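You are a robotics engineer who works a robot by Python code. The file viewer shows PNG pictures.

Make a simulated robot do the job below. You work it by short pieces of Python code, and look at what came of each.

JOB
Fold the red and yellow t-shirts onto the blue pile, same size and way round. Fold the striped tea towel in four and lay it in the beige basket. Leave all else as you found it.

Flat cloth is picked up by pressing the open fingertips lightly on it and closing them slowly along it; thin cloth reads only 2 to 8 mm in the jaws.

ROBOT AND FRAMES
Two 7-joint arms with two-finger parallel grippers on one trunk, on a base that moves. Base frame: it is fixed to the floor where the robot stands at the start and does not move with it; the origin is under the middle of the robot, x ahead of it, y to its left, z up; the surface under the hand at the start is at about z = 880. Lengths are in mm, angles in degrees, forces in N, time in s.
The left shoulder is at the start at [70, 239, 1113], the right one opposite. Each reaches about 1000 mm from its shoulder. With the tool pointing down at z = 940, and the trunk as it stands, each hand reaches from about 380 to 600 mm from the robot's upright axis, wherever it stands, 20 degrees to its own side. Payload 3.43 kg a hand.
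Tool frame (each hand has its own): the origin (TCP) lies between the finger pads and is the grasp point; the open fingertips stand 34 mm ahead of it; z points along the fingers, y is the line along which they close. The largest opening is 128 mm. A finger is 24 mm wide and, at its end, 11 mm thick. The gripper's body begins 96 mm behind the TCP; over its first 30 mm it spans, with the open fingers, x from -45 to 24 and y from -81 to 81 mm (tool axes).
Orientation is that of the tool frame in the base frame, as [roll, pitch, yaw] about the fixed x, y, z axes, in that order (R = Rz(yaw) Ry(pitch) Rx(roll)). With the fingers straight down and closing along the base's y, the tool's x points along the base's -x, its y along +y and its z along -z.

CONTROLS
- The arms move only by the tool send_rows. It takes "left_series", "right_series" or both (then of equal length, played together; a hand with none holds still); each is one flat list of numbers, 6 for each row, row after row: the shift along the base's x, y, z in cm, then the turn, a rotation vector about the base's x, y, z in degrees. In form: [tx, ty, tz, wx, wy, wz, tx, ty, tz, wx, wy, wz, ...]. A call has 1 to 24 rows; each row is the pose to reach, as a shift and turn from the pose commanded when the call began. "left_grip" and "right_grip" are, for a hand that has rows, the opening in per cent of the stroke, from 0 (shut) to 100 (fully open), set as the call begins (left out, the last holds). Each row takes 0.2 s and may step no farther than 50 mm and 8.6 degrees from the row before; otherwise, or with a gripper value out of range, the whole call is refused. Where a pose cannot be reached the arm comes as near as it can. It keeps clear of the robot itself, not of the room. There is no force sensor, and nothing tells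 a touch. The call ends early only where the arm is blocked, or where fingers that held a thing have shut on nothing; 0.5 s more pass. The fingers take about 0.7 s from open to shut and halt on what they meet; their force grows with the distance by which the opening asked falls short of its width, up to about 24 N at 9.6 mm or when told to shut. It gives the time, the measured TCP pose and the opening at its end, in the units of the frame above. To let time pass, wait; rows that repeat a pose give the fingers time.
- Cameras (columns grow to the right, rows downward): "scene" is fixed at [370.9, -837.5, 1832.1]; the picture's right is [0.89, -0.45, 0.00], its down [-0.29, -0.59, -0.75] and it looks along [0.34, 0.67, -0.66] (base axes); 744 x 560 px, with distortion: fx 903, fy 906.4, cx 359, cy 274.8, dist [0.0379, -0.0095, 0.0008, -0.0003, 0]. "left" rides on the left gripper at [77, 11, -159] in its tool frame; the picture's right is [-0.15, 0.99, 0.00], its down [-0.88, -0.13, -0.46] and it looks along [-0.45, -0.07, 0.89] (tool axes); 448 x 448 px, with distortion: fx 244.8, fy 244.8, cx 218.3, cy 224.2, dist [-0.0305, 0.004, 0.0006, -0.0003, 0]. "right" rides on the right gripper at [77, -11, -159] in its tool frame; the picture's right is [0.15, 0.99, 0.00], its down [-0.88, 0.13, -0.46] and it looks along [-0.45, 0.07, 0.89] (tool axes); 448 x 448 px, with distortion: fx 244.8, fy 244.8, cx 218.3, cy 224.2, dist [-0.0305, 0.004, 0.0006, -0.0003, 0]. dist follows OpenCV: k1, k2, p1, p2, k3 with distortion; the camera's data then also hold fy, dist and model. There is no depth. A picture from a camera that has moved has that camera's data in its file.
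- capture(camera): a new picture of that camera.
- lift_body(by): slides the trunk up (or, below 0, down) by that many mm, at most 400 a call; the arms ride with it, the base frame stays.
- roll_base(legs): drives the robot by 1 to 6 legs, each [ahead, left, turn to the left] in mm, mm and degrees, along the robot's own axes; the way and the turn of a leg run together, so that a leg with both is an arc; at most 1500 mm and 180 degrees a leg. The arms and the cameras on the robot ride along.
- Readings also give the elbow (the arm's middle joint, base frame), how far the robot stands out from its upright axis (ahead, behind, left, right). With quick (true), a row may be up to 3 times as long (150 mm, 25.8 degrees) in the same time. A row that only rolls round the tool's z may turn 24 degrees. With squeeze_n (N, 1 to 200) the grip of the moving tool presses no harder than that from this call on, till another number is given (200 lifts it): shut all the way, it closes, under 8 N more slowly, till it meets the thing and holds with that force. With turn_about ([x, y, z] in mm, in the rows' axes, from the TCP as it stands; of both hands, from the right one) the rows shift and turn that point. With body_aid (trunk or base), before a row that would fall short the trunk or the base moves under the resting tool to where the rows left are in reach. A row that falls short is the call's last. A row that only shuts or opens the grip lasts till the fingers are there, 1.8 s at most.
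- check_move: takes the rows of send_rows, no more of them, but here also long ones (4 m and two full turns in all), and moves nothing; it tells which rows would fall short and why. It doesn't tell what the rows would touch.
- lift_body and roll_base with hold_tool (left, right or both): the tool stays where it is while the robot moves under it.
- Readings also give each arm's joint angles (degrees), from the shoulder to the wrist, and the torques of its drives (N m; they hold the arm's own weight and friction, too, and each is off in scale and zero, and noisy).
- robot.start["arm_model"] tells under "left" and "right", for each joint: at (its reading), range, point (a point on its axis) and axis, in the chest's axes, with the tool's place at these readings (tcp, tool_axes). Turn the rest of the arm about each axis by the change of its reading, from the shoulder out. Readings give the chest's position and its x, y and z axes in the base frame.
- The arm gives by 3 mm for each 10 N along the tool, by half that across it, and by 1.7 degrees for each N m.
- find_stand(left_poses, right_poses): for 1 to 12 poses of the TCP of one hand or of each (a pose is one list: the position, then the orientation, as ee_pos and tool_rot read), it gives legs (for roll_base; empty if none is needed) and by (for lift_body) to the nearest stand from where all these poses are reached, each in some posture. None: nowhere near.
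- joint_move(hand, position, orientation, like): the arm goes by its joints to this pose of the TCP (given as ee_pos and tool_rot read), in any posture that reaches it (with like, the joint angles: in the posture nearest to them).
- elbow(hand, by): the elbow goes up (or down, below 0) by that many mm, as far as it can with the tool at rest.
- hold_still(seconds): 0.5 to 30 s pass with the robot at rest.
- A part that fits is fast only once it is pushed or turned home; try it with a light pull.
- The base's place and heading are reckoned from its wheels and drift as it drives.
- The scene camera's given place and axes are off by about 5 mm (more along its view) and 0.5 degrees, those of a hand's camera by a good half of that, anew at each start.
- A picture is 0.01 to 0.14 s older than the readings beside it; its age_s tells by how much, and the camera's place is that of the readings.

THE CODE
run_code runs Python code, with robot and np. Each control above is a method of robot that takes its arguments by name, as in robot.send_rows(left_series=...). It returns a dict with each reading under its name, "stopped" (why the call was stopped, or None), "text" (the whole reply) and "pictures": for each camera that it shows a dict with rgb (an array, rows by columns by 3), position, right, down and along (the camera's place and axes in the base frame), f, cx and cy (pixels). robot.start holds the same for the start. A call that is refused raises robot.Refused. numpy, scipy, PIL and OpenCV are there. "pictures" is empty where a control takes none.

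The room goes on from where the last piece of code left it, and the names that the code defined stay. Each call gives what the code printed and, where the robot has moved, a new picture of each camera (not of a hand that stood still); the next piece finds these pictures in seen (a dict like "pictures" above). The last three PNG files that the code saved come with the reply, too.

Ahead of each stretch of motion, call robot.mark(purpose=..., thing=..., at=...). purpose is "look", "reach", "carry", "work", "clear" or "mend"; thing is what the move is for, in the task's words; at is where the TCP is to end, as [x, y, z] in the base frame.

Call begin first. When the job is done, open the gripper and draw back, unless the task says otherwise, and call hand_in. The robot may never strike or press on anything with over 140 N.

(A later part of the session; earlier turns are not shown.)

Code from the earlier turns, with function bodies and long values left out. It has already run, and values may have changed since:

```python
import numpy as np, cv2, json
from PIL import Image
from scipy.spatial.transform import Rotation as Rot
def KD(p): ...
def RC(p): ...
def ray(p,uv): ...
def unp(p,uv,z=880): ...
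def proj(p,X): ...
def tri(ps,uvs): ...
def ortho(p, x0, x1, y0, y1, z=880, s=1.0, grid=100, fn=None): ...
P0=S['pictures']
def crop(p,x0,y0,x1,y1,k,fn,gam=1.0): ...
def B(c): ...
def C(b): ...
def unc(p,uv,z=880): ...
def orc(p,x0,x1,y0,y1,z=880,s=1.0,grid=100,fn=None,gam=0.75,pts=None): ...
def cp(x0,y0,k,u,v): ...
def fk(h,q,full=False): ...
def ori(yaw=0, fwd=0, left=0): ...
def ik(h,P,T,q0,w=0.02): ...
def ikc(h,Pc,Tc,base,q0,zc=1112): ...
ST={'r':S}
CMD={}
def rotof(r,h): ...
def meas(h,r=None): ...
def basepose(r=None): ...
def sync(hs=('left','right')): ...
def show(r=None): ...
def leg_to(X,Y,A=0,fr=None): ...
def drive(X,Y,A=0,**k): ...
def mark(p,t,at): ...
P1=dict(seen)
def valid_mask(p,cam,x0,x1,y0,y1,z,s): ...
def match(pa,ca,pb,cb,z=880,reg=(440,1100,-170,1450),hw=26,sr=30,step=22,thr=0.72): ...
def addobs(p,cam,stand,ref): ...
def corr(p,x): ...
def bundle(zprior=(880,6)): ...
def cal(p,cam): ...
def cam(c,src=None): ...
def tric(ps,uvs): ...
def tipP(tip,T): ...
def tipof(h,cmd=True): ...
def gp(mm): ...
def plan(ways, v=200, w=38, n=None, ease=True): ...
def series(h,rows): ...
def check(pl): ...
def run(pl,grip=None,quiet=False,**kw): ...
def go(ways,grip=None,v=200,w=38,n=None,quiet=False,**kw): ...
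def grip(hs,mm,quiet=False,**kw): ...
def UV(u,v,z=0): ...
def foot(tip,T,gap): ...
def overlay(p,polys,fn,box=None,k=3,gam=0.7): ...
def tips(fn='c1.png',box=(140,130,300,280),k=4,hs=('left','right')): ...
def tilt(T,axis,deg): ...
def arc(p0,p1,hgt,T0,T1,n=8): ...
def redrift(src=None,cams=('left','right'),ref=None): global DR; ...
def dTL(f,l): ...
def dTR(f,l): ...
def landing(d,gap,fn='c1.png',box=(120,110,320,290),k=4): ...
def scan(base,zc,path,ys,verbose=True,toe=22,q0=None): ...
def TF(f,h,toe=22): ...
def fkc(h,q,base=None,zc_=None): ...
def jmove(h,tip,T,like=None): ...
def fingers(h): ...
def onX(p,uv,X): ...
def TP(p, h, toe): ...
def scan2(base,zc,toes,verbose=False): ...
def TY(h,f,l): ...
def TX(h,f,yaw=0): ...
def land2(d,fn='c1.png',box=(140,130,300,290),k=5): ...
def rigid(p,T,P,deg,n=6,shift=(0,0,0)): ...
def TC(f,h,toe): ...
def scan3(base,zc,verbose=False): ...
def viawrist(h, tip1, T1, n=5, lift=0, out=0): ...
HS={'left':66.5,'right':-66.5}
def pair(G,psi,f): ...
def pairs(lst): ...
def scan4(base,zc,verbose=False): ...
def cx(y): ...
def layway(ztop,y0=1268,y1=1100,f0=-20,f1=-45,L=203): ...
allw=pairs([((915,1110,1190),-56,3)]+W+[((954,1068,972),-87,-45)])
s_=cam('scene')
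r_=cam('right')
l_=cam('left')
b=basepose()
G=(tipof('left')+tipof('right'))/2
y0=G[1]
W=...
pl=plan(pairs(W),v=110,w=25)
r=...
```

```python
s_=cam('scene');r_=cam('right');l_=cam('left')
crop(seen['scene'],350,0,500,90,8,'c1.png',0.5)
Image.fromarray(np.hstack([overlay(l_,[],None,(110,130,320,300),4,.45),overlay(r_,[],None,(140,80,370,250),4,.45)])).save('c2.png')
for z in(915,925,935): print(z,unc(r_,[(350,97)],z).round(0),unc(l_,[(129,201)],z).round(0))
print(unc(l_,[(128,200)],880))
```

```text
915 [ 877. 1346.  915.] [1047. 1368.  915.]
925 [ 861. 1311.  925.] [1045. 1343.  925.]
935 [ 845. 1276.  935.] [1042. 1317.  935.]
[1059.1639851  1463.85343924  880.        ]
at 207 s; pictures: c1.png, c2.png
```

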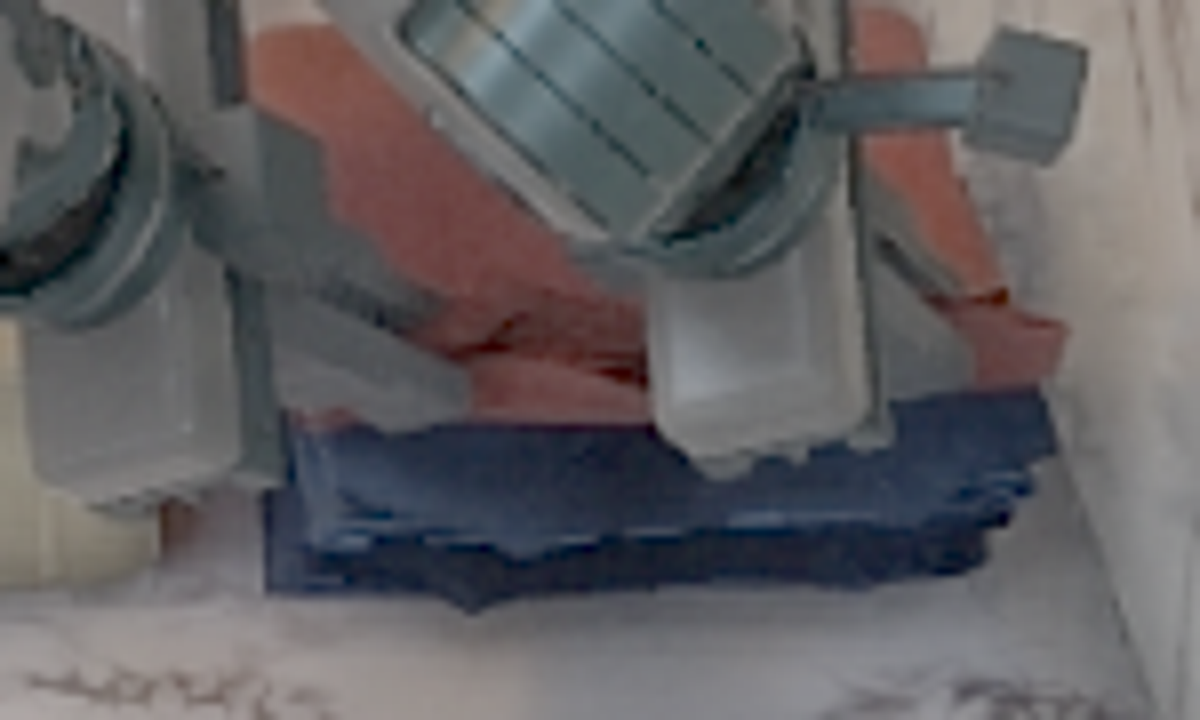

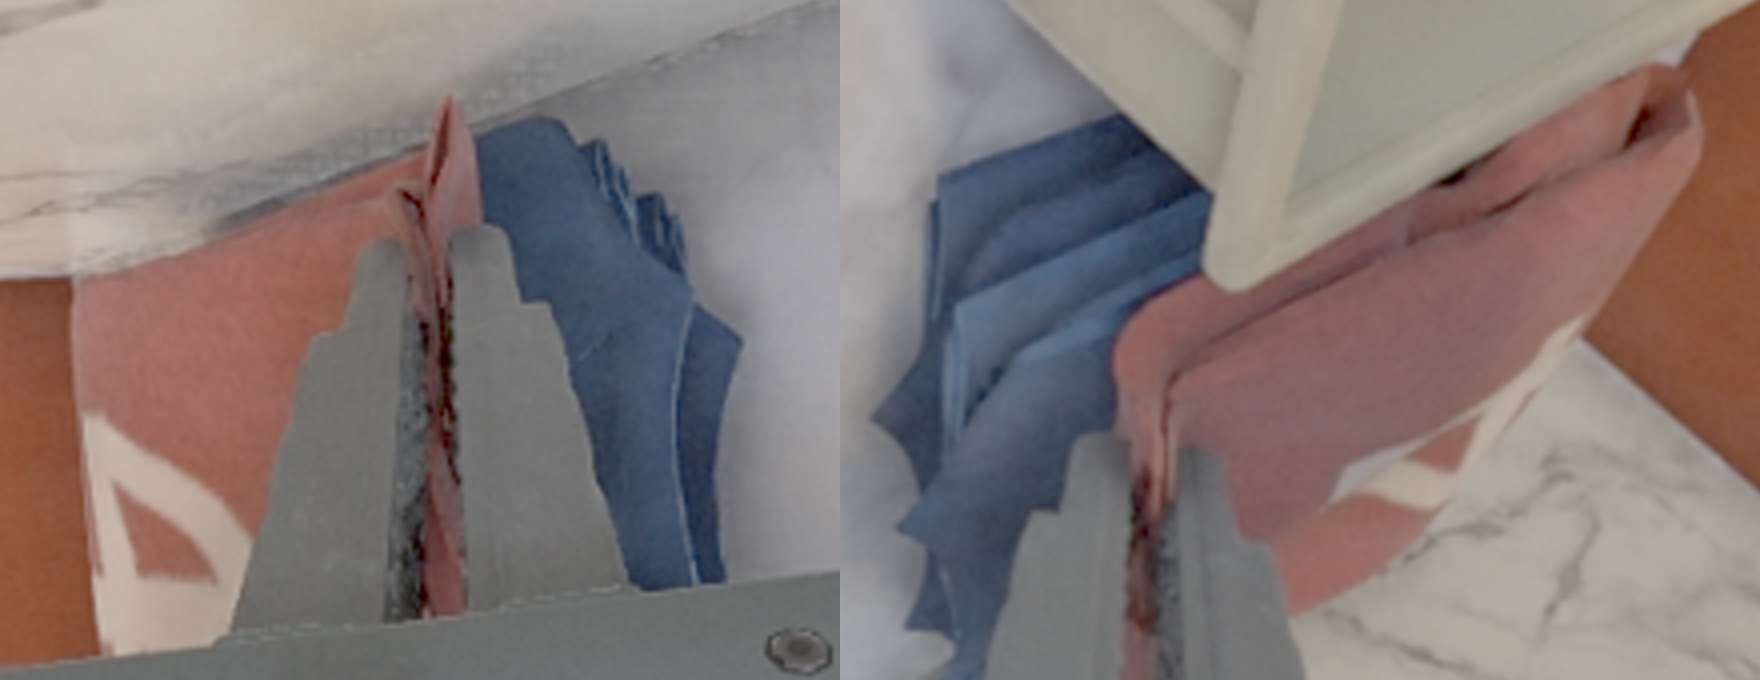

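```python
mark('clear','red t-shirt',(900,1020,1110))
w={}
for h in HS:
    t=tipof(h);T=CMD[h][1]
    w[h]=[(t-25*T[:,2],T),(t-62*T[:,2],T)]
w['left'].append(([945,1075,1075],TY('left',18,12))); w['right'].append(([790,980,1085],TY('right',22,14)))
pl=plan(w,v=[45,80,170]); r=check(pl)
if 'every row' in r['text']: r=run(pl,grip=26)
```

```text
every row is in reach
t 209.6 stopped None base [155.6 958.3  -2.4] chest z 1199.9
  left [ 935.2 1068.3 1106.2] zdir [ 0.31  0.2  -0.93] ydir [ 0.   -0.98 -0.21] gap 26.0 q [109, 18, -104, 73, 88, -88, -126] err [ 0.7  0.  -0.4]
  right [ 777.1  972.4 1115.9] zdir [ 0.37  0.23 -0.9 ] ydir [-0.    0.97  0.24] gap 26.0 q [112, 19, -97, 104, 88, -69, 88] err [-0.1  0.1  0.3]
at 210 s; pictures: scene, right, left
```

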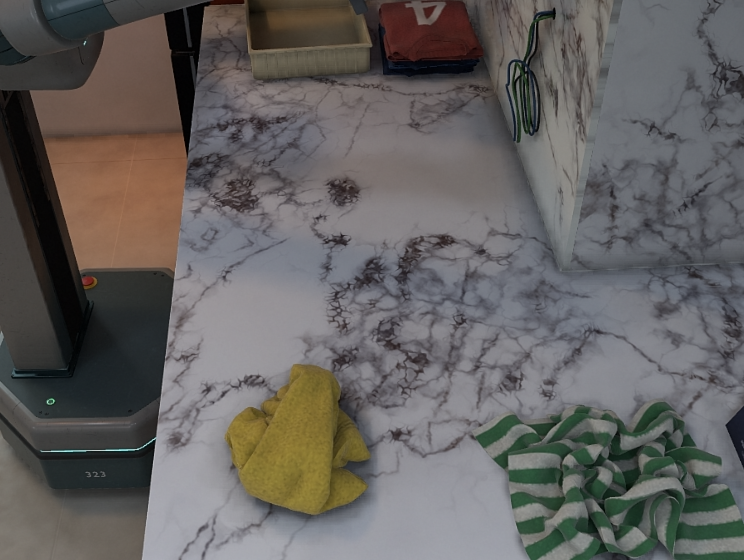

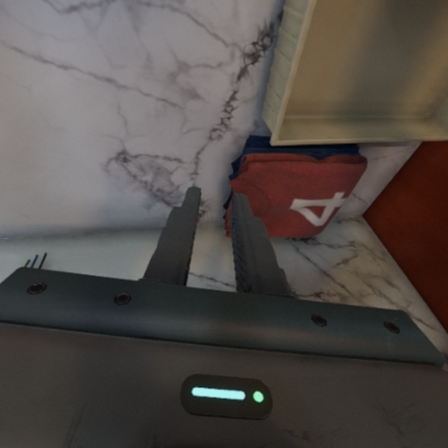

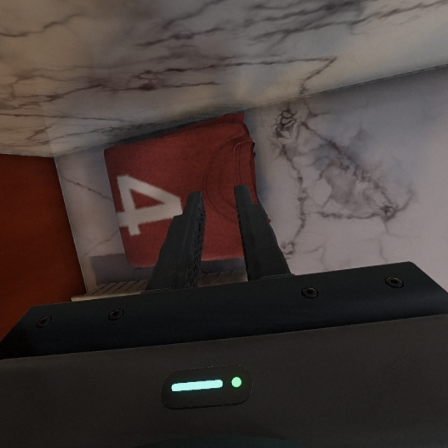

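```python
crop(seen['scene'],350,0,500,90,8,'c1.png',0.5)
a=orc(cam('left'),780,1100,980,1360,z=930,s=1.9,gam=0.5);b=orc(cam('right'),780,1100,980,1360,z=930,s=1.9,gam=0.5)
Image.fromarray(np.hstack([a,b])).save('o1.png')
```

```text
at 210 s; pictures: c1.png, o1.png
```

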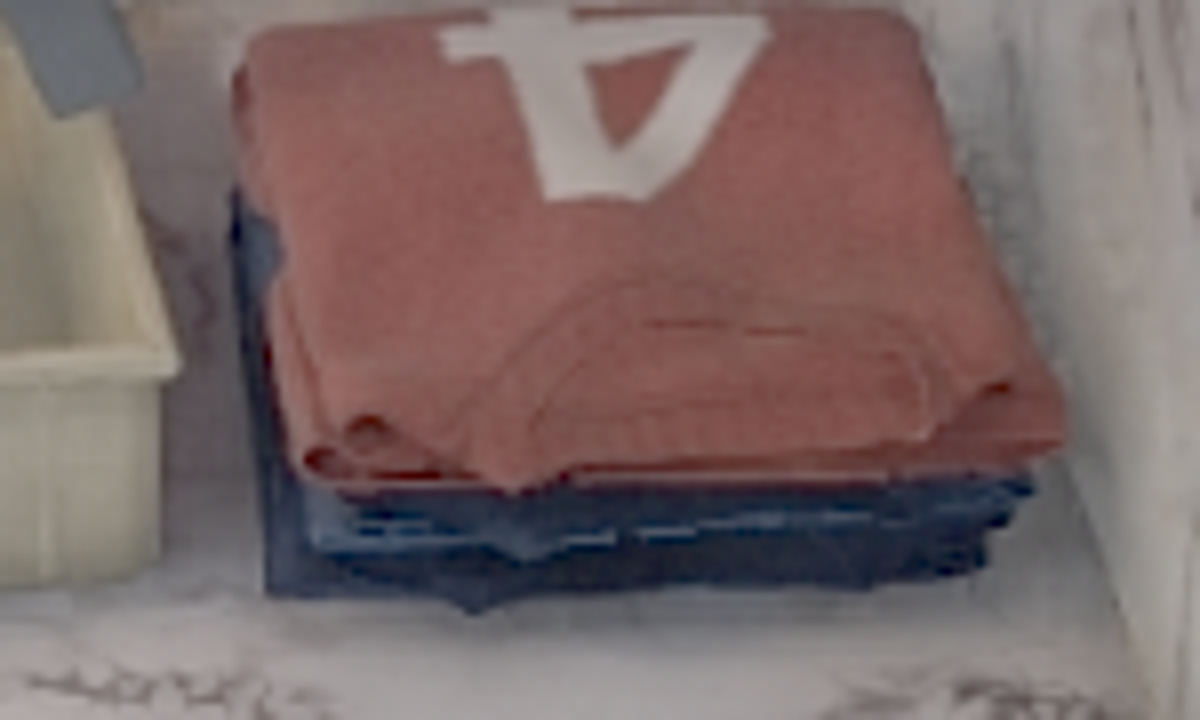

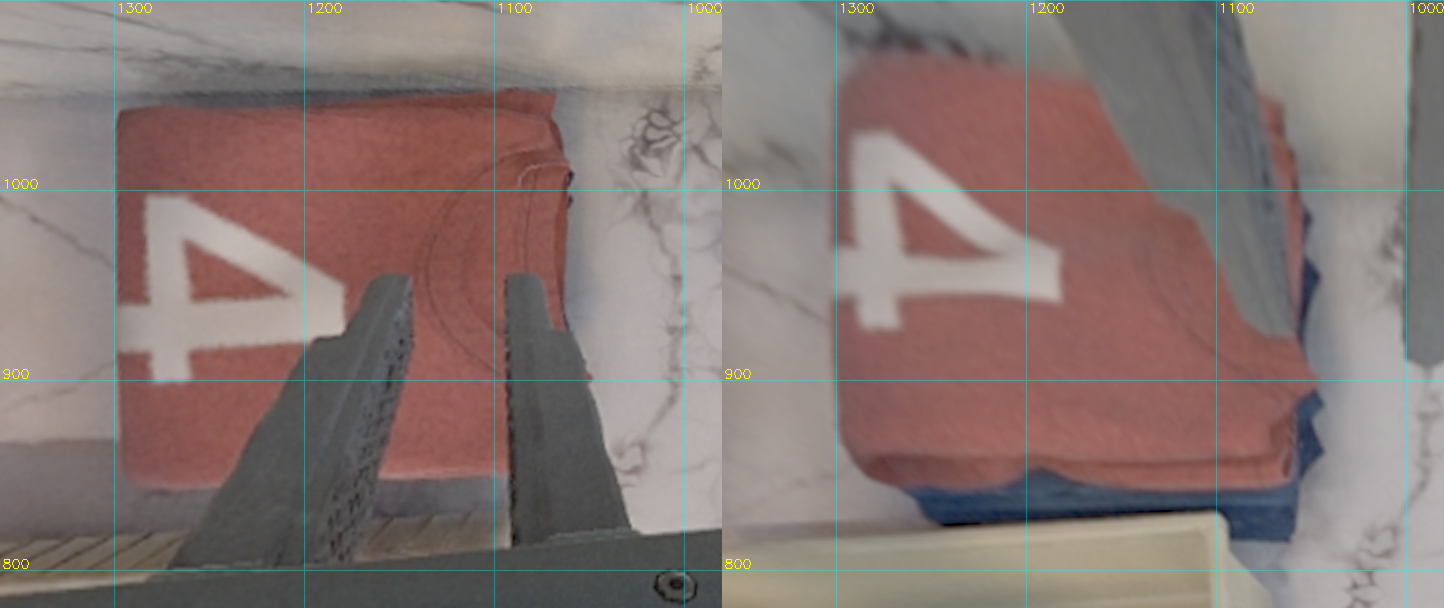

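```python
RED_ON=dict(seen)
crop(seen['scene'],210,350,385,525,7,'c1.png',0.8)
a=overlay(P0['left'],[],None,(0,120,160,260),6,.8); b=overlay(P1['right'],[],None,(0,75,110,215),6,.7)
Image.fromarray(np.hstack([a,b])).save('c2.png')
crop(P0['right'],230,180,370,300,8,'c3.png',0.8)
```

```text
at 210 s; pictures: c1.png, c2.png, c3.png
```

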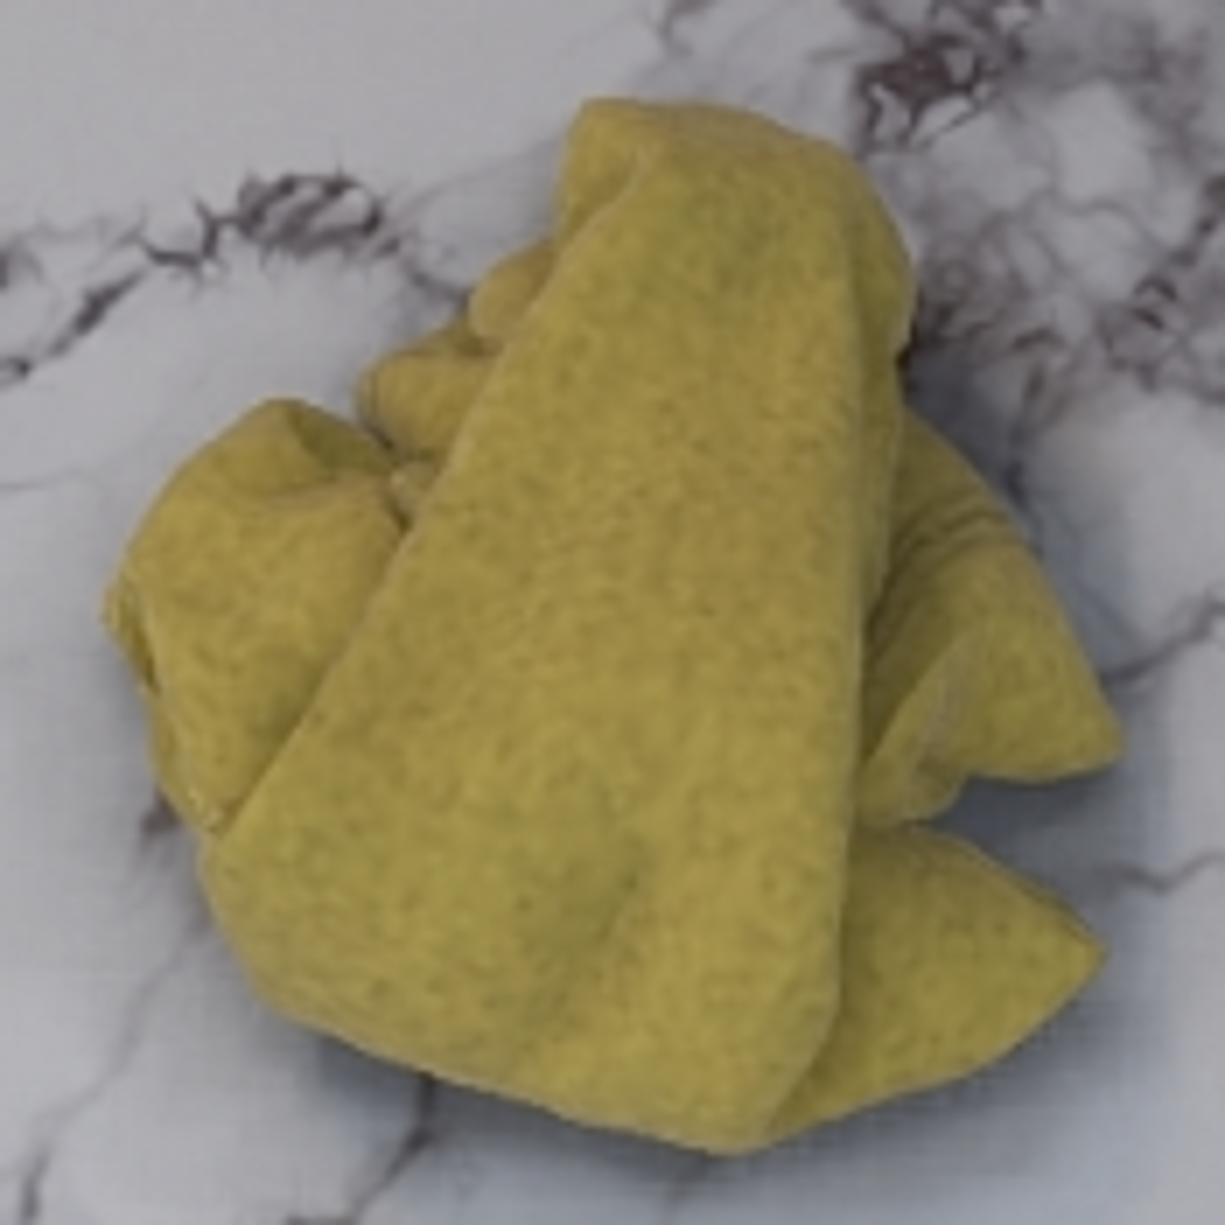

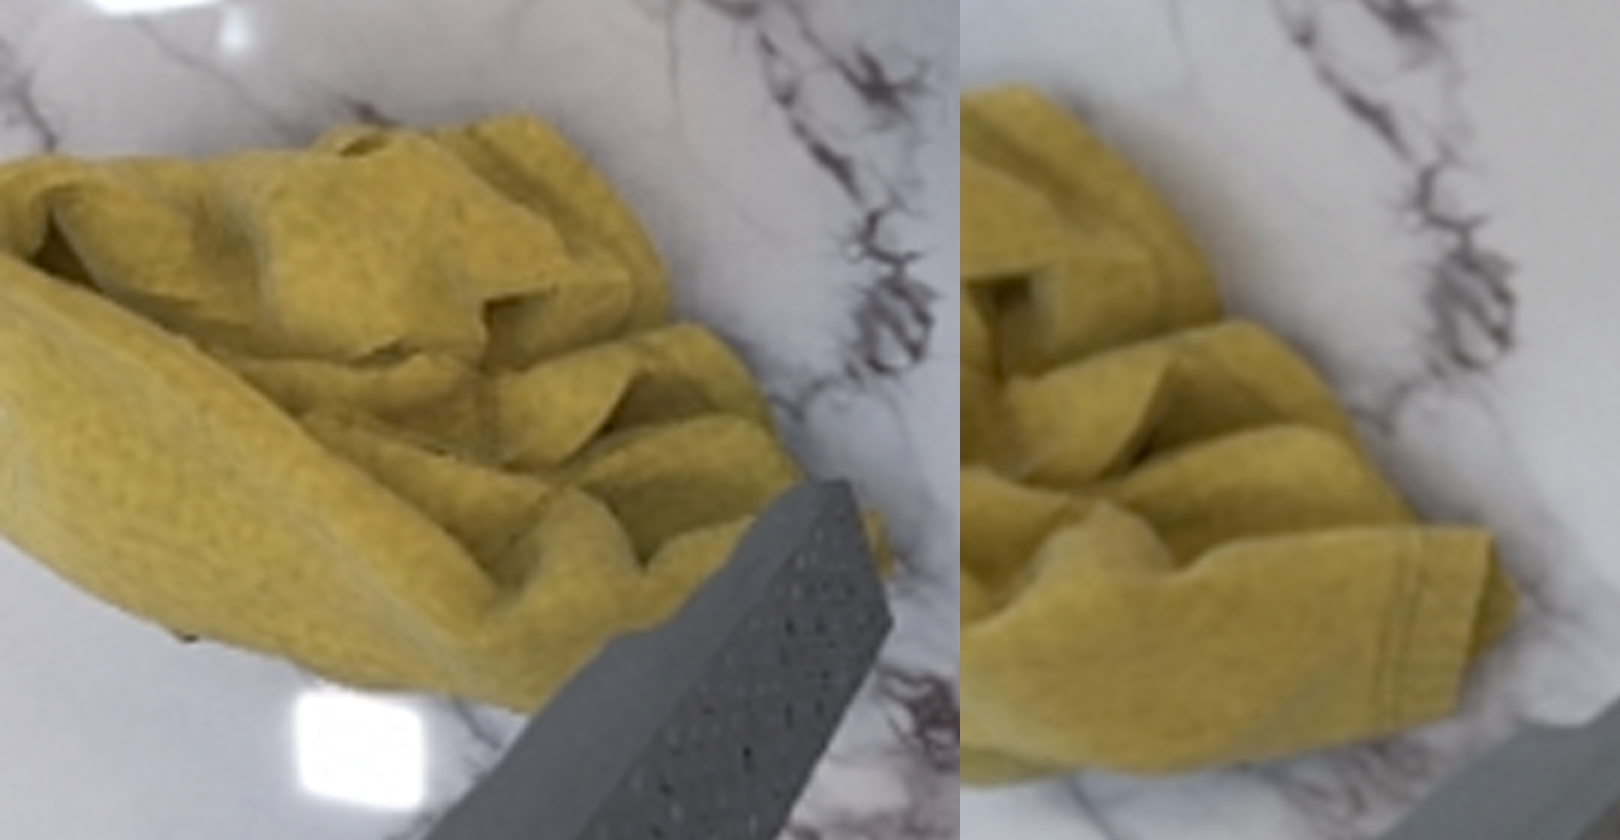

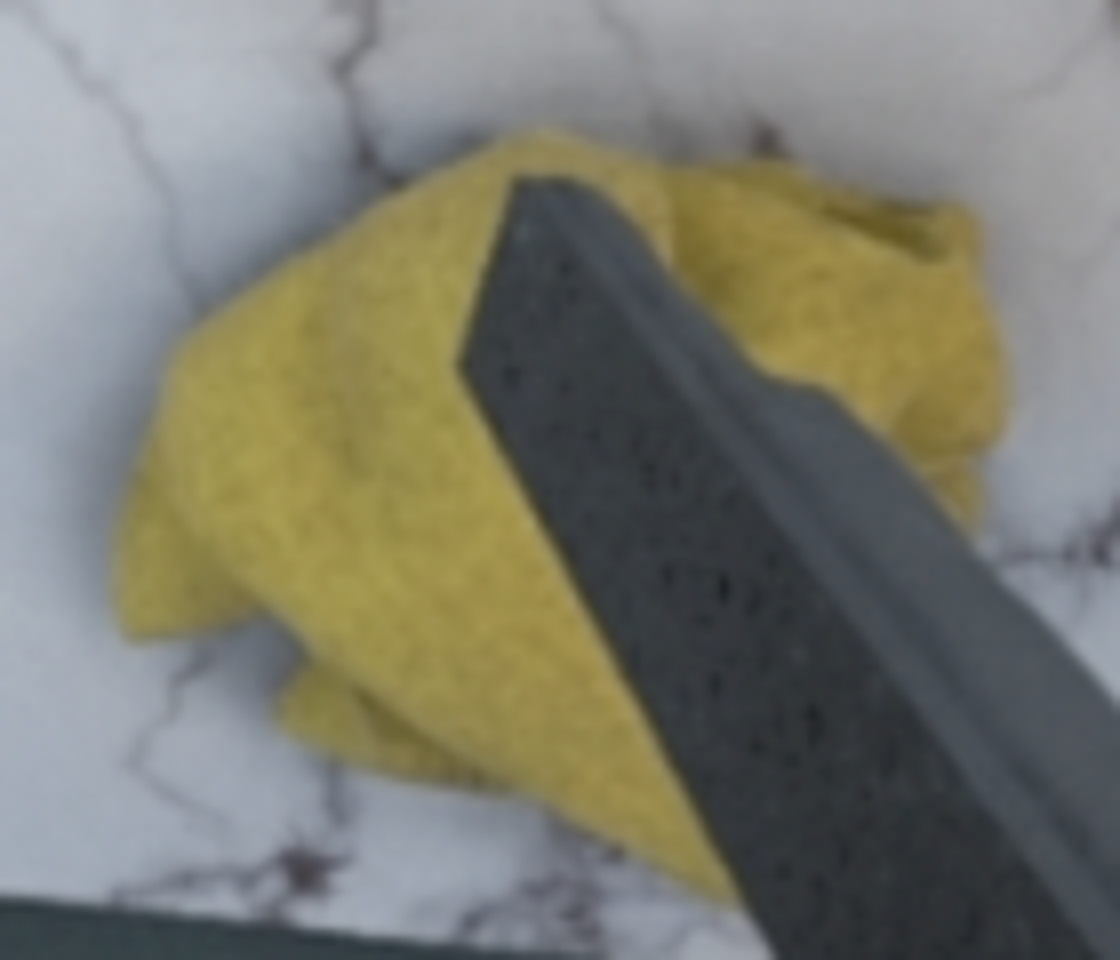

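```python
import inspect
r=robot.capture(camera='scene')
from PIL import Image
Image.fromarray(r['pictures']['scene']['rgb']).resize((1488,1120),Image.LANCZOS).save('s.png')
show()
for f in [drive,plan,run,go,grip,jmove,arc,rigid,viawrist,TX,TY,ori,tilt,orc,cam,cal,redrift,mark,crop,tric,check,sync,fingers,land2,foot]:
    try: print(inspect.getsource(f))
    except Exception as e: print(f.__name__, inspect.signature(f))
```

```text
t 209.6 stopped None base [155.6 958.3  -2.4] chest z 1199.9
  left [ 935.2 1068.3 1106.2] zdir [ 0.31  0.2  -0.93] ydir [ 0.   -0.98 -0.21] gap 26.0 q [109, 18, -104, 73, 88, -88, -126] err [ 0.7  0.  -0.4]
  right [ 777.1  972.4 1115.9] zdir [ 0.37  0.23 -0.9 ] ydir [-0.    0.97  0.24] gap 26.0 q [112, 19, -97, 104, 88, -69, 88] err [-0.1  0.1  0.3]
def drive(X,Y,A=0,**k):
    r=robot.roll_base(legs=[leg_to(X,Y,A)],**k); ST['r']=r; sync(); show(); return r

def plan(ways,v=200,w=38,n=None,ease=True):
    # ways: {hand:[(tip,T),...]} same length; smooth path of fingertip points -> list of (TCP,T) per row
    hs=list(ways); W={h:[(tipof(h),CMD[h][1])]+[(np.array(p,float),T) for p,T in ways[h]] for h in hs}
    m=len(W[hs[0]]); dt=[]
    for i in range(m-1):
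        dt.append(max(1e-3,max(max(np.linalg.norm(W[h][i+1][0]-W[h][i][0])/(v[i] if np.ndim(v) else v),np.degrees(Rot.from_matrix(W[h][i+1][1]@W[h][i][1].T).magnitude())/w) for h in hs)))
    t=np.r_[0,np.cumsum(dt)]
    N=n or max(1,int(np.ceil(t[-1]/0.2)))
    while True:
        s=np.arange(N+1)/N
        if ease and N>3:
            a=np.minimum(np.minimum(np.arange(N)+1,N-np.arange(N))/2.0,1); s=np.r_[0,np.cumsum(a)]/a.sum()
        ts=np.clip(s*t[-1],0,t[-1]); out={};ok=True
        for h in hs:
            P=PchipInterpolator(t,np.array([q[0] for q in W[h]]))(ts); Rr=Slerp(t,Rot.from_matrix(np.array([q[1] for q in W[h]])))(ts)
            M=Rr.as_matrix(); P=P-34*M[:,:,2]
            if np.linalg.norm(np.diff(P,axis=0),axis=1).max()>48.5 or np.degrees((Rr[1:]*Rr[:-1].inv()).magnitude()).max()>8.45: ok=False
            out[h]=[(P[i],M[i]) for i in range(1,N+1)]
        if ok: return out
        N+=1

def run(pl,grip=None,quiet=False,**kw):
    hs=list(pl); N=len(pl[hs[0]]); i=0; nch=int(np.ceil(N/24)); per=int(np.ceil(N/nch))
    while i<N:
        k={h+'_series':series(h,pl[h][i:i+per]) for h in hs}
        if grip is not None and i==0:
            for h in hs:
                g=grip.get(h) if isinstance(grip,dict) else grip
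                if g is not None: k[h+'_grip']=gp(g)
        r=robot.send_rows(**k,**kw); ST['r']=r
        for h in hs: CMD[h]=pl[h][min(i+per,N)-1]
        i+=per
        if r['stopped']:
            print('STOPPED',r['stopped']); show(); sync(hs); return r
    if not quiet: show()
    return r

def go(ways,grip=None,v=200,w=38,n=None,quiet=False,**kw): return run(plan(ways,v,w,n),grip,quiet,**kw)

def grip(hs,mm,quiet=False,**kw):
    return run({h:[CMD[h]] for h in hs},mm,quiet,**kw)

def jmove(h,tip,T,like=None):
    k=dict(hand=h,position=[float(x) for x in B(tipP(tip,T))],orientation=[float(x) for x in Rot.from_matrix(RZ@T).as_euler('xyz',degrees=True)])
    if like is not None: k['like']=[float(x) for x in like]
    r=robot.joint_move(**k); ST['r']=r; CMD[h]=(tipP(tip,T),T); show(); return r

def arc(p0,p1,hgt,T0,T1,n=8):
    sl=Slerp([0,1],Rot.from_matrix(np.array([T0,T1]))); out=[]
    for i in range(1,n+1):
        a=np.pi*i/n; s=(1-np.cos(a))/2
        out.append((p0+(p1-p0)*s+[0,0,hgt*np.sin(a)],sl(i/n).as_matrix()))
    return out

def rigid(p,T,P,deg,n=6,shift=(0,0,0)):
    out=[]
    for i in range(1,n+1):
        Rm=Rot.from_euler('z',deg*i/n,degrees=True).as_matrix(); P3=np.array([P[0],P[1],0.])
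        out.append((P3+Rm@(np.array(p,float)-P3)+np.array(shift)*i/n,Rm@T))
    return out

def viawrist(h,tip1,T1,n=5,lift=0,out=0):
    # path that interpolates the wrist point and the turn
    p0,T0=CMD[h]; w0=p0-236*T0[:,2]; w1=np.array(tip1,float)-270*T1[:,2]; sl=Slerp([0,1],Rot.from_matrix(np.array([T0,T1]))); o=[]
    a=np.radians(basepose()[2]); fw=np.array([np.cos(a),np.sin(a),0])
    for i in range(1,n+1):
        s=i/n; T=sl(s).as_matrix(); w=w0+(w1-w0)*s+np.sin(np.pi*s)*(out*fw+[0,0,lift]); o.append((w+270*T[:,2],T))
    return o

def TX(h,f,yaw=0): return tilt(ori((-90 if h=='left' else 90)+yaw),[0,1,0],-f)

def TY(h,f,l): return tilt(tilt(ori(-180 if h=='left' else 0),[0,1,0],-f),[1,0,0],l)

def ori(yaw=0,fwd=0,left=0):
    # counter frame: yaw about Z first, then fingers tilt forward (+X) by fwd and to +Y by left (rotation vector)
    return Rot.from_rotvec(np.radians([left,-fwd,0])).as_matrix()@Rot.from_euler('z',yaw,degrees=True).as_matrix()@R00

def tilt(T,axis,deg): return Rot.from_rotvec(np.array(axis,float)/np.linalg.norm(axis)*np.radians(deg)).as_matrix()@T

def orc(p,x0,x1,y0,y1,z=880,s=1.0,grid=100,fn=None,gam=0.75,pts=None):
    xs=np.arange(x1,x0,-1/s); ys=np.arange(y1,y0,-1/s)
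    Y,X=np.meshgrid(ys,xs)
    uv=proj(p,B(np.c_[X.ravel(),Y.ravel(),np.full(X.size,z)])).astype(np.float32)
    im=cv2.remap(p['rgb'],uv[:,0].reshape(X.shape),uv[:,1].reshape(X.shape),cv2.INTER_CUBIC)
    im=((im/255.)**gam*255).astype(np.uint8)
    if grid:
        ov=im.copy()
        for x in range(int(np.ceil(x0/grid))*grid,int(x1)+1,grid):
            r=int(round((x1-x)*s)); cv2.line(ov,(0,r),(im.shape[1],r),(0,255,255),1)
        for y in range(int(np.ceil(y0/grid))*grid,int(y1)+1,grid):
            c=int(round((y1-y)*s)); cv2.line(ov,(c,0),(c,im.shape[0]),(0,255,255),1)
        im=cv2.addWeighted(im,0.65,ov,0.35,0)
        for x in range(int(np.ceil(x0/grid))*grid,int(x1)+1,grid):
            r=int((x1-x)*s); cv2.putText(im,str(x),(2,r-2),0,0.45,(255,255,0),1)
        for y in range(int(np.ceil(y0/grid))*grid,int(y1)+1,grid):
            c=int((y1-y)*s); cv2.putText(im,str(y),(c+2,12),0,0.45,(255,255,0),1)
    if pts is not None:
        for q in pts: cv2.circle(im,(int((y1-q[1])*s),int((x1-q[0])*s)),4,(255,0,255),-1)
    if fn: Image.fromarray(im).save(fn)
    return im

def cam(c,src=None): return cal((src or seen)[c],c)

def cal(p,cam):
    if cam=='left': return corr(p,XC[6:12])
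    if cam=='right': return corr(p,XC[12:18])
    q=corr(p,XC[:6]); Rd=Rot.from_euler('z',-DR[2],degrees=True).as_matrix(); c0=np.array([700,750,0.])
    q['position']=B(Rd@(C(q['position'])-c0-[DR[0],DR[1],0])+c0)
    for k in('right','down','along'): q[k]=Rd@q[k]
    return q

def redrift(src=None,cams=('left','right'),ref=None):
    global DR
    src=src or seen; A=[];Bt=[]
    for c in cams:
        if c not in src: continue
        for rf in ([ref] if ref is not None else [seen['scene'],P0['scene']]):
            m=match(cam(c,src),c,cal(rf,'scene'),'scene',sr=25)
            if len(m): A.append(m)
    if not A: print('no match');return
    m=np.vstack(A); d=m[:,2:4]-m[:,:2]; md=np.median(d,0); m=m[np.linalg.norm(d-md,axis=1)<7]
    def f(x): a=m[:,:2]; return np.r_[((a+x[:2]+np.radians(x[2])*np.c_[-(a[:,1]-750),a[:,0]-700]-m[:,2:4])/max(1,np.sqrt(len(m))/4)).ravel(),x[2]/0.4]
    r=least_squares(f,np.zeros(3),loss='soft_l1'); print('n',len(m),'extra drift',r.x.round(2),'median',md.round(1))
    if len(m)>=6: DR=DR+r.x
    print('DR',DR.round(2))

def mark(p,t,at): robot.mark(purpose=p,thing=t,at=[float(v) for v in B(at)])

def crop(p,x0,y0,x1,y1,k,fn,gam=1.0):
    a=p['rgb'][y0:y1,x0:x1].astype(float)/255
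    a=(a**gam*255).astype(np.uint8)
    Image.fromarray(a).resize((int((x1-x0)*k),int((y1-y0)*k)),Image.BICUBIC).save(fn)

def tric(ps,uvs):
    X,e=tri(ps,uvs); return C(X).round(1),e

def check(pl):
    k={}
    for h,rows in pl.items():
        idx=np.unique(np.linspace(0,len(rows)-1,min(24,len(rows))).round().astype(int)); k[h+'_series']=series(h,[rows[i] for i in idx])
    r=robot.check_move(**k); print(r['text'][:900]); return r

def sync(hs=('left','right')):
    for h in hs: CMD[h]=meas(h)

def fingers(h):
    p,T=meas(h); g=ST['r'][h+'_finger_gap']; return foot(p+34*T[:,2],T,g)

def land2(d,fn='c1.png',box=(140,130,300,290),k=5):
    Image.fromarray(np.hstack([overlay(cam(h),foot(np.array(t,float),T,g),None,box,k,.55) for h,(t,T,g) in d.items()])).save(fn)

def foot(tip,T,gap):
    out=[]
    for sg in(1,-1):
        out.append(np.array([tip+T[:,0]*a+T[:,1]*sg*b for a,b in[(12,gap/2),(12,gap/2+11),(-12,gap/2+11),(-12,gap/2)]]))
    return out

at 210 s; pictures: s.png
```

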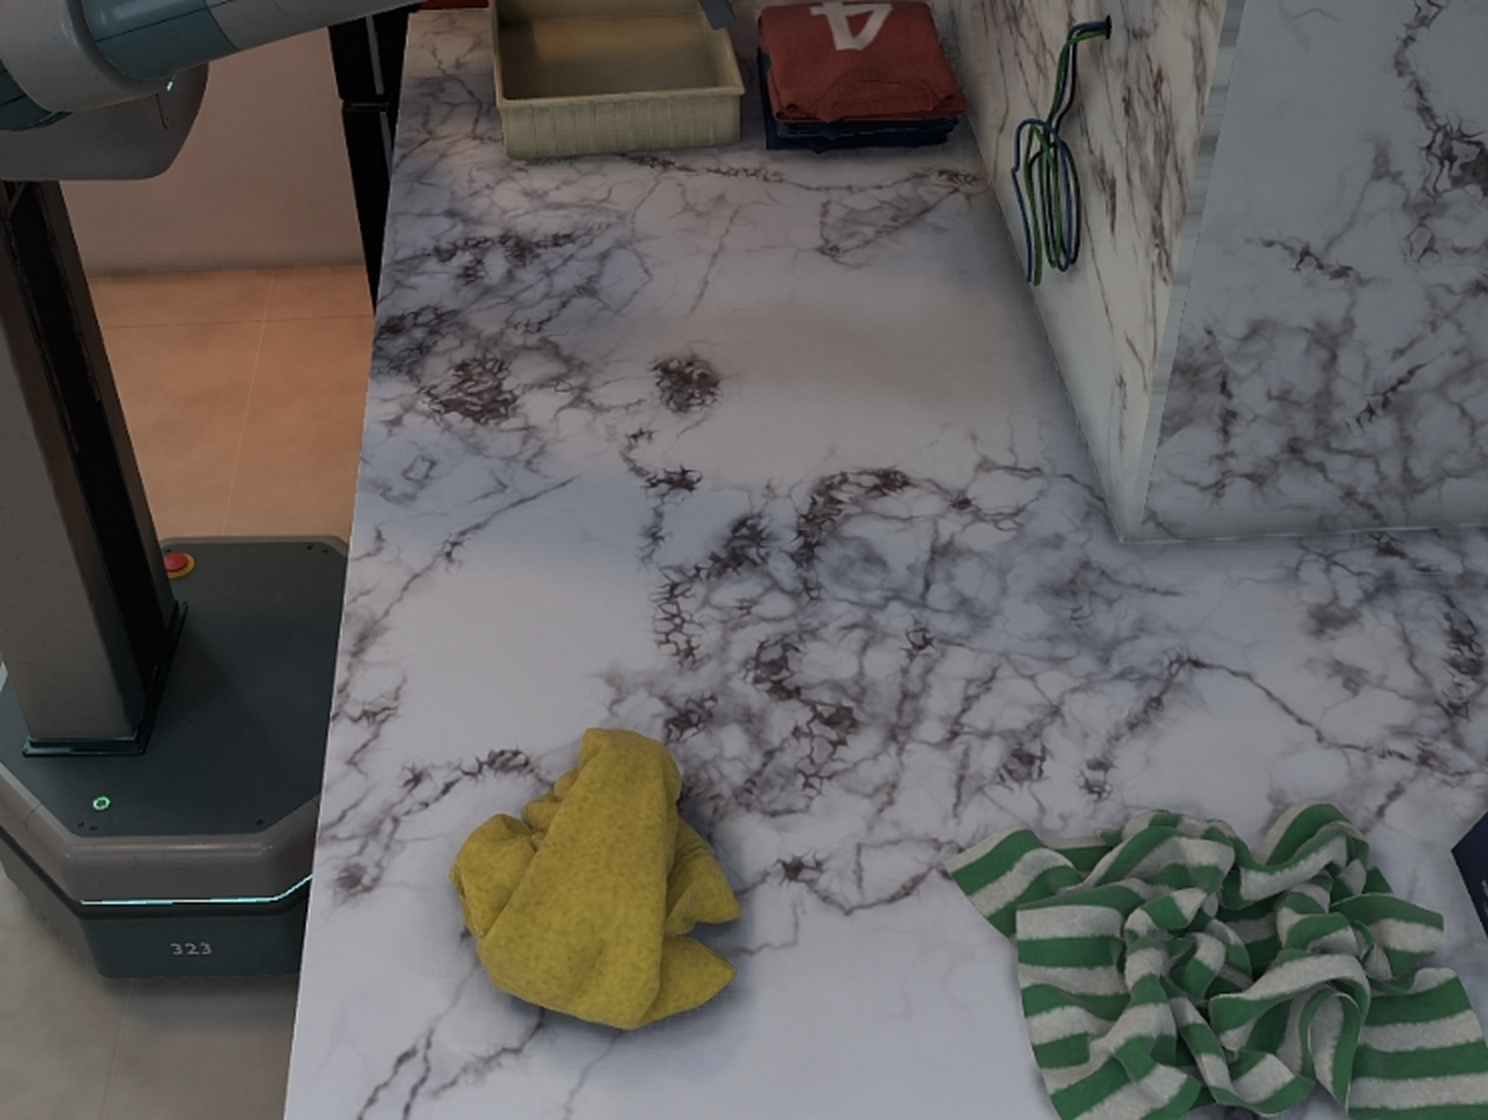

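```python
p=r['pictures']['scene']
crop(p,205,345,395,535,6,'c1.png',0.9)
print(P0.keys(),P1.keys())
Image.fromarray(np.hstack([P0['left']['rgb'],P0['right']['rgb']])).resize((1792,896),Image.LANCZOS).save('c2.png')
Image.fromarray(np.hstack([P1[k]['rgb'] for k in ('left','right') if k in P1])).resize((1792,896),Image.LANCZOS).save('c3.png')
```

```text
dict_keys(['scene', 'right', 'left']) dict_keys(['scene', 'right', 'left'])
at 210 s; pictures: c1.png, c2.png, c3.png
```

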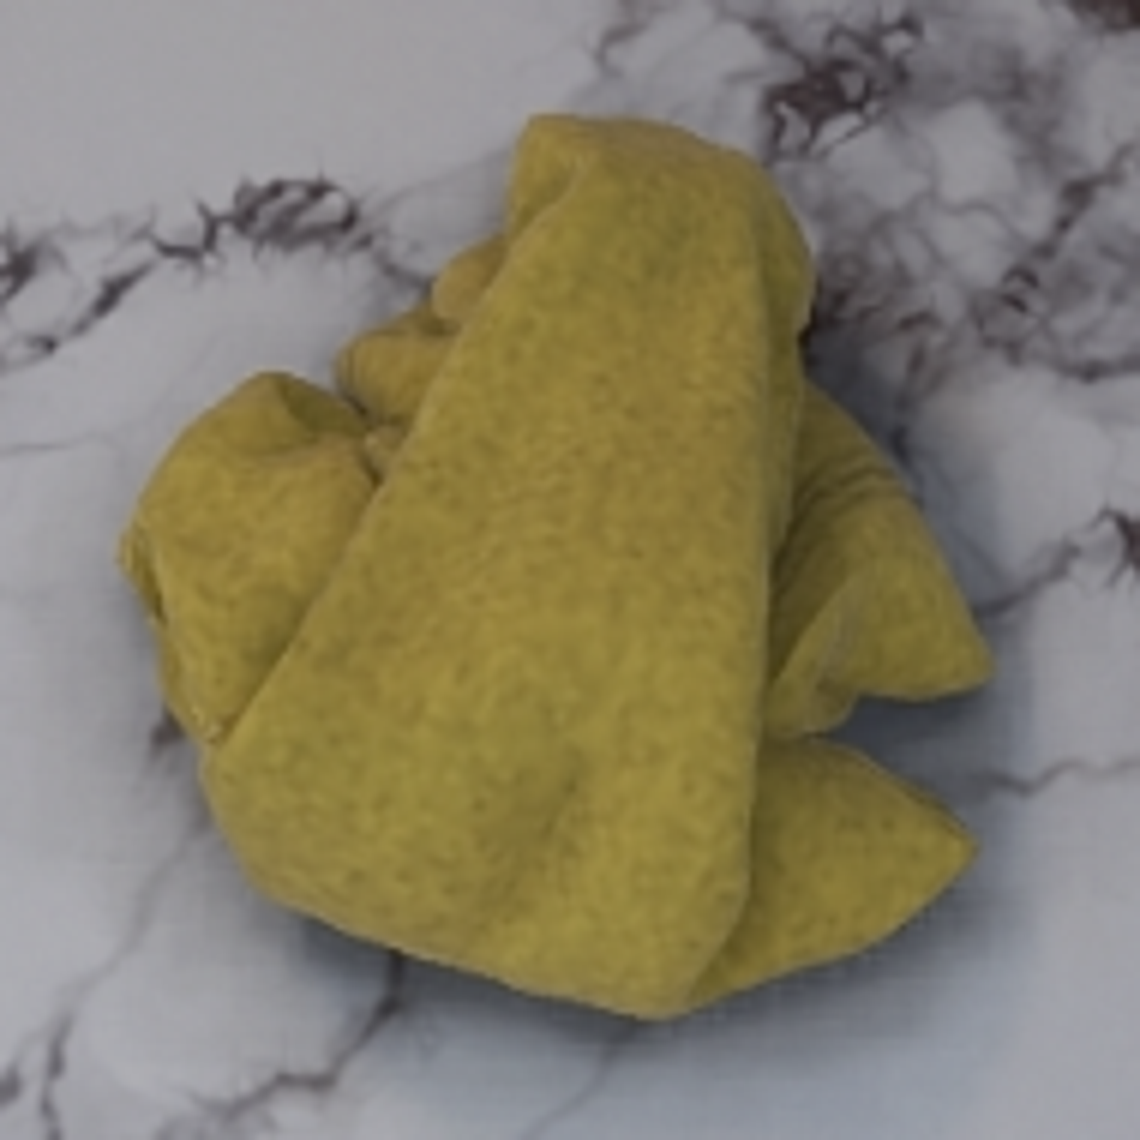

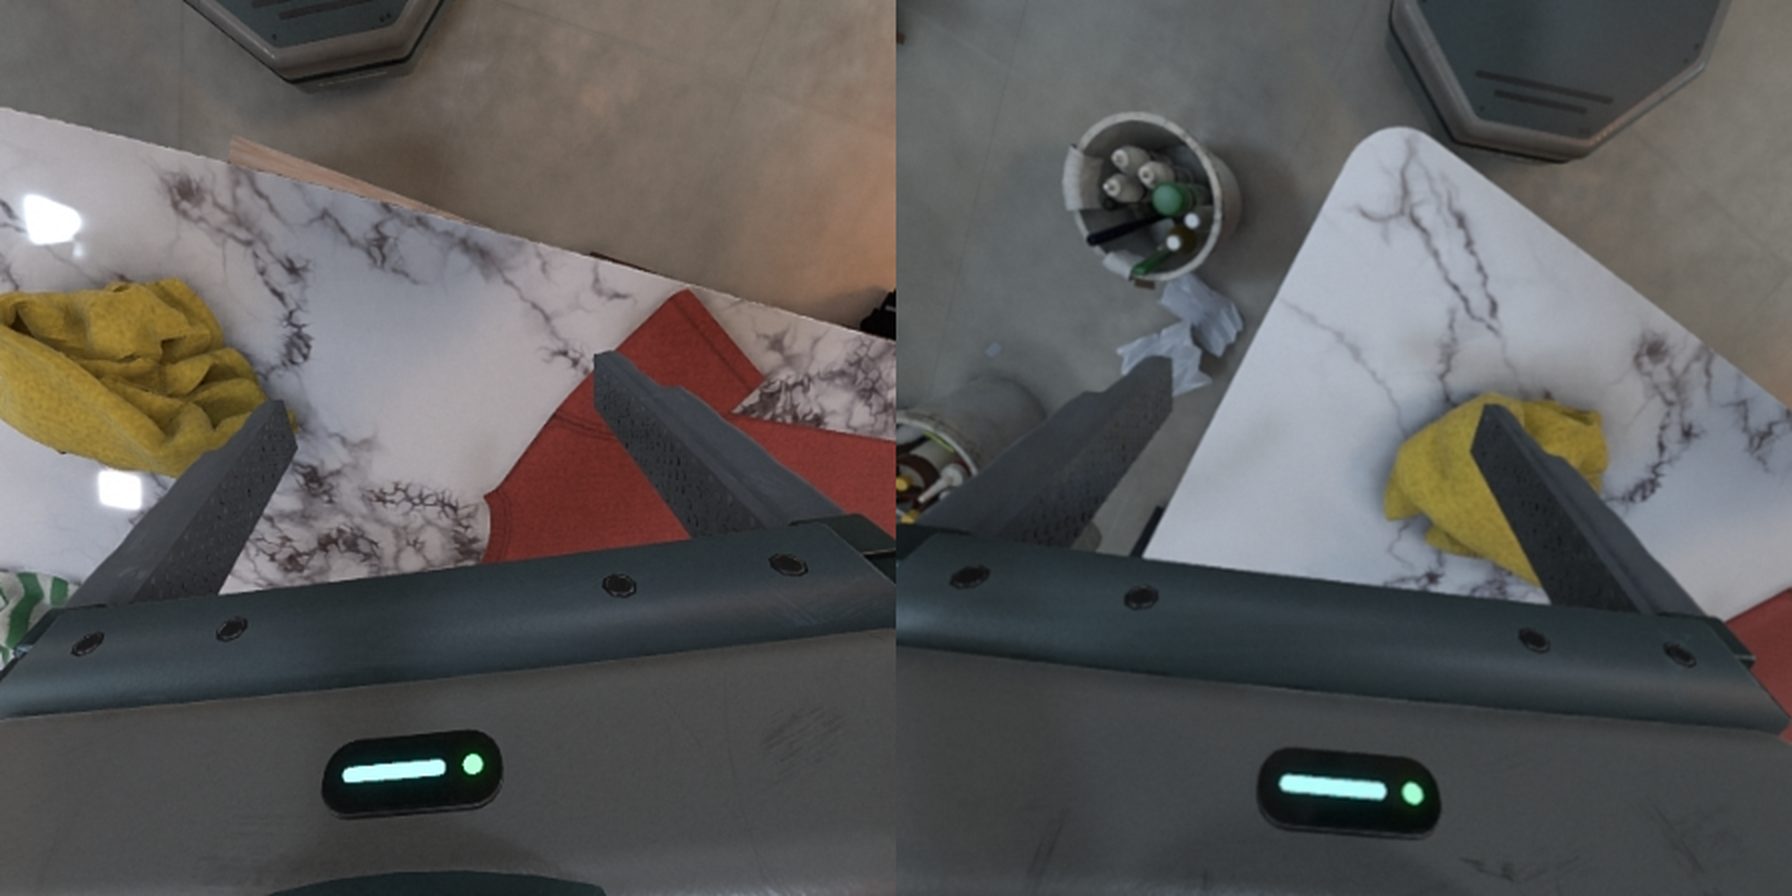

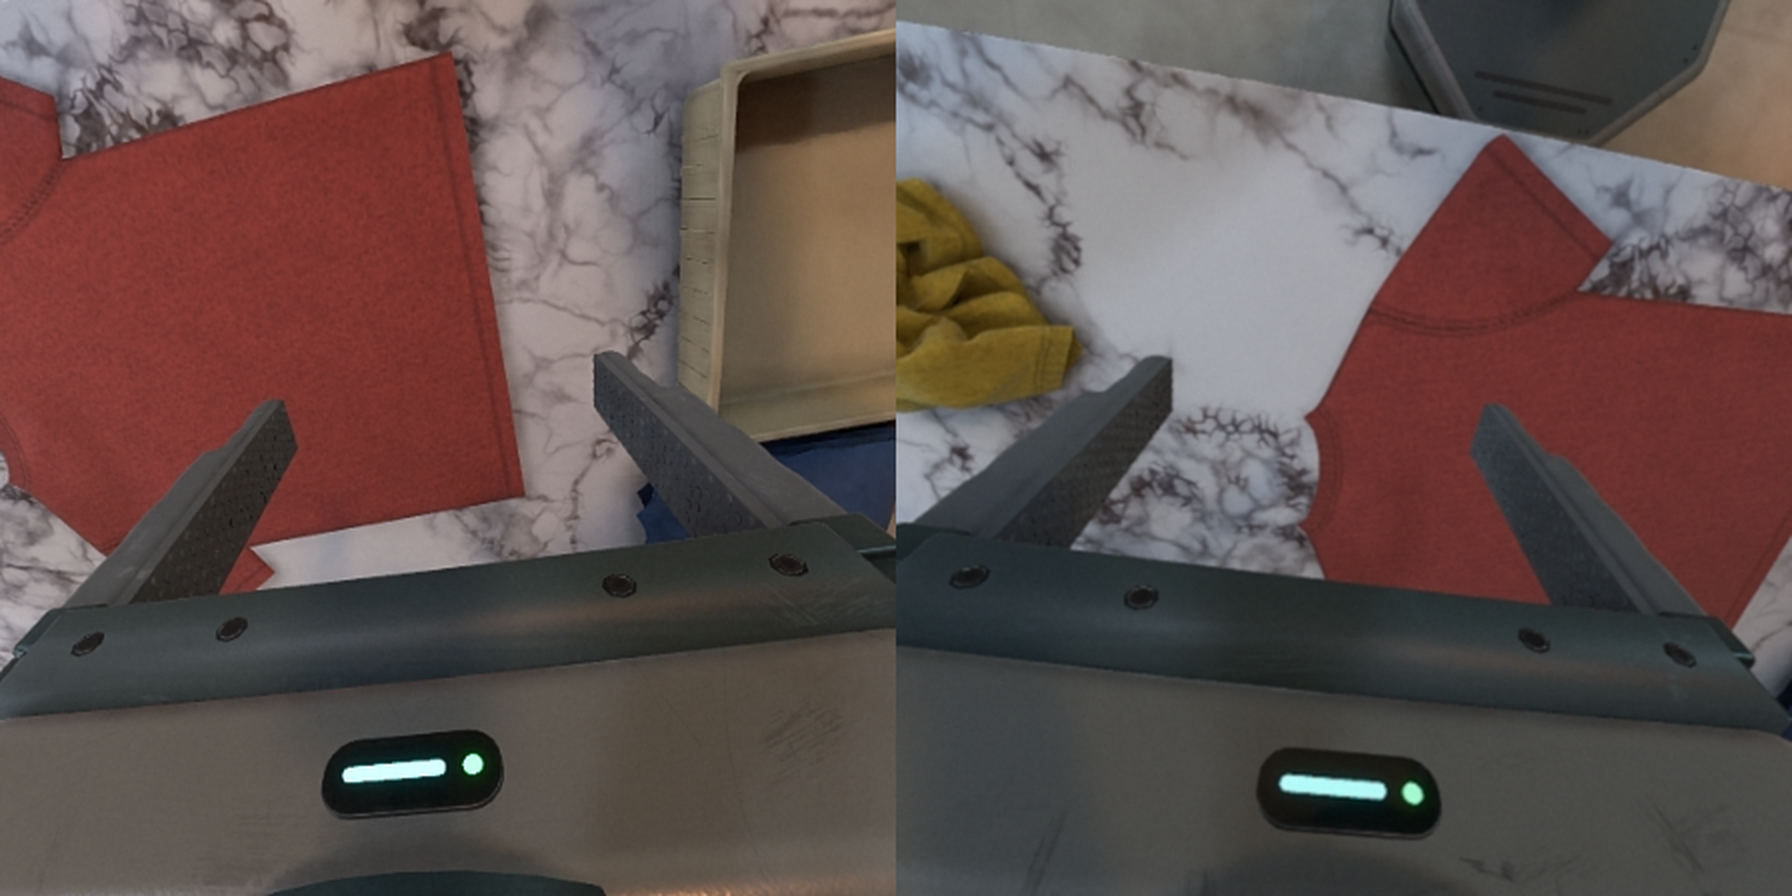

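```python
def rel(p,T,bt):
    # pose (p,T) wanted when base stands at bt -> the same arm pose for the base as it stands now
    b=basepose(); Rm=Rot.from_euler('z',b[2]-bt[2],degrees=True).as_matrix()
    return (Rm@(np.array(p,float)-[bt[0],bt[1],0])+[b[0],b[1],0],Rm@T)
bt=(100,290,0)
W={'left':[rel((650,340,1030),TX('left',0),bt)],'right':[rel((660,-20,1030),TX('right',0),bt)]}
print(W['left'][0][0],W['right'][0][0])
pl=plan(W,v=230,w=42); r=check(pl)
for h in W:
    q,e,a=ikc(h,tipP(*W[h][0]),W[h][0][1],basepose(),ST['r'][h+'_joint angles'],1199); print(h,q.round(0),e,a)
print({k:v for k,v in ST['r'].items() if k not in('pictures','text')})
print(robot.start['arm_model']['left'])
```

```text
[ 707.24760783  985.25720483 1030.        ] [ 702.16360079  625.15422946 1030.        ]
every row is in reach
left [ 118.   20. -112.  104.  114.  -73.  -14.] 0.009517591950817458 0.002233661752542613
right [107.  54. -98. 109. 102. -92. -36.] 0.008881262405807555 0.002228167158019471
{'stopped': None, 'time': 209.6, 'left_ee_pos': [1265.0, 644.6, 1106.2], 'left_tool_rot': [-167.1, -17.5, -25.6], 'left_finger_gap': 26.0, 'left_joint angles': [109.1, 18.0, -104.0, 72.9, 87.8, -87.5, -126.0], 'left_joint torques': [28.38, -0.71, 6.91, -2.03, -0.43, 0.12, 0.18], 'left_elbow': [1066.0, 950.0, 1330.0], 'right_ee_pos': [1082.7, 614.3, 1115.9], 'right_tool_rot': [164.8, 21.3, 152.7], 'right_finger_gap': 26.0, 'right_joint angles': [111.5, 18.7, -97.2, 104.3, 88.5, -68.9, 88.5], 'right_joint torques': [27.33, 0.88, 9.94, -0.72, -0.49, -0.09, -0.14], 'right_elbow': [776.0, 327.0, 1349.0], "left joints allow a turn about the tool's z of": [40.0, -300.0], "right joints allow a turn about the tool's z of": [80.0, -260.0], 'trunk travel left (down, up)': [-680.0, 260.0], 'robot x, y, heading':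 [500.4, 832.0, -24.2], 'stands out': [820.0, 300.0, 420.0, 410.0], 'chest position': [505.7, 828.3, 1199.9], 'chest axes': [[0.9117, -0.4108, -0.0051], [0.4108, 0.9117, -0.0001], [0.0047, -0.002, 1.0]]}
{'at': [121.86, 26.48, -98.65, 88.62, 118.13, -96.62, 61.59], 'range': [[-66.0, 170.0], [-23.0, 147.0], [-147.0, 147.0], [2.0, 144.0], [-164.0, 164.0], [-115.0, 115.0], [-172.0, 172.0]], 'point': [[65.7, 164.2, 0.5], [65.7, 240.4, 0.4], [163.2, 297.7, 61.5], [405.4, 402.7, 207.4], [480.6, 323.9, 235.6], [588.5, 123.9, 262.9], [588.8, 123.8, 207.9]], 'axis': [[0.0, -1.0, 0.0008], [-0.5311, 0.0007, 0.8473], [-0.7584, -0.4463, -0.475], [0.4683, 0.1338, -0.8734], [-0.4715, 0.8738, -0.1189], [-0.8798, -0.4754, -0.0046], [-0.0058, 0.001, 1.0]], 'slides': [False, False, False, False, False, False, False], 'tcp': [589.9, 123.6, 26.9], 'tool_axes': [[-1.0, 0.0005, -0.0058], [0.0005, 1.0, -0.001], [0.0058, -0.001, -1.0]]}
at 210 s; pictures: scene
```

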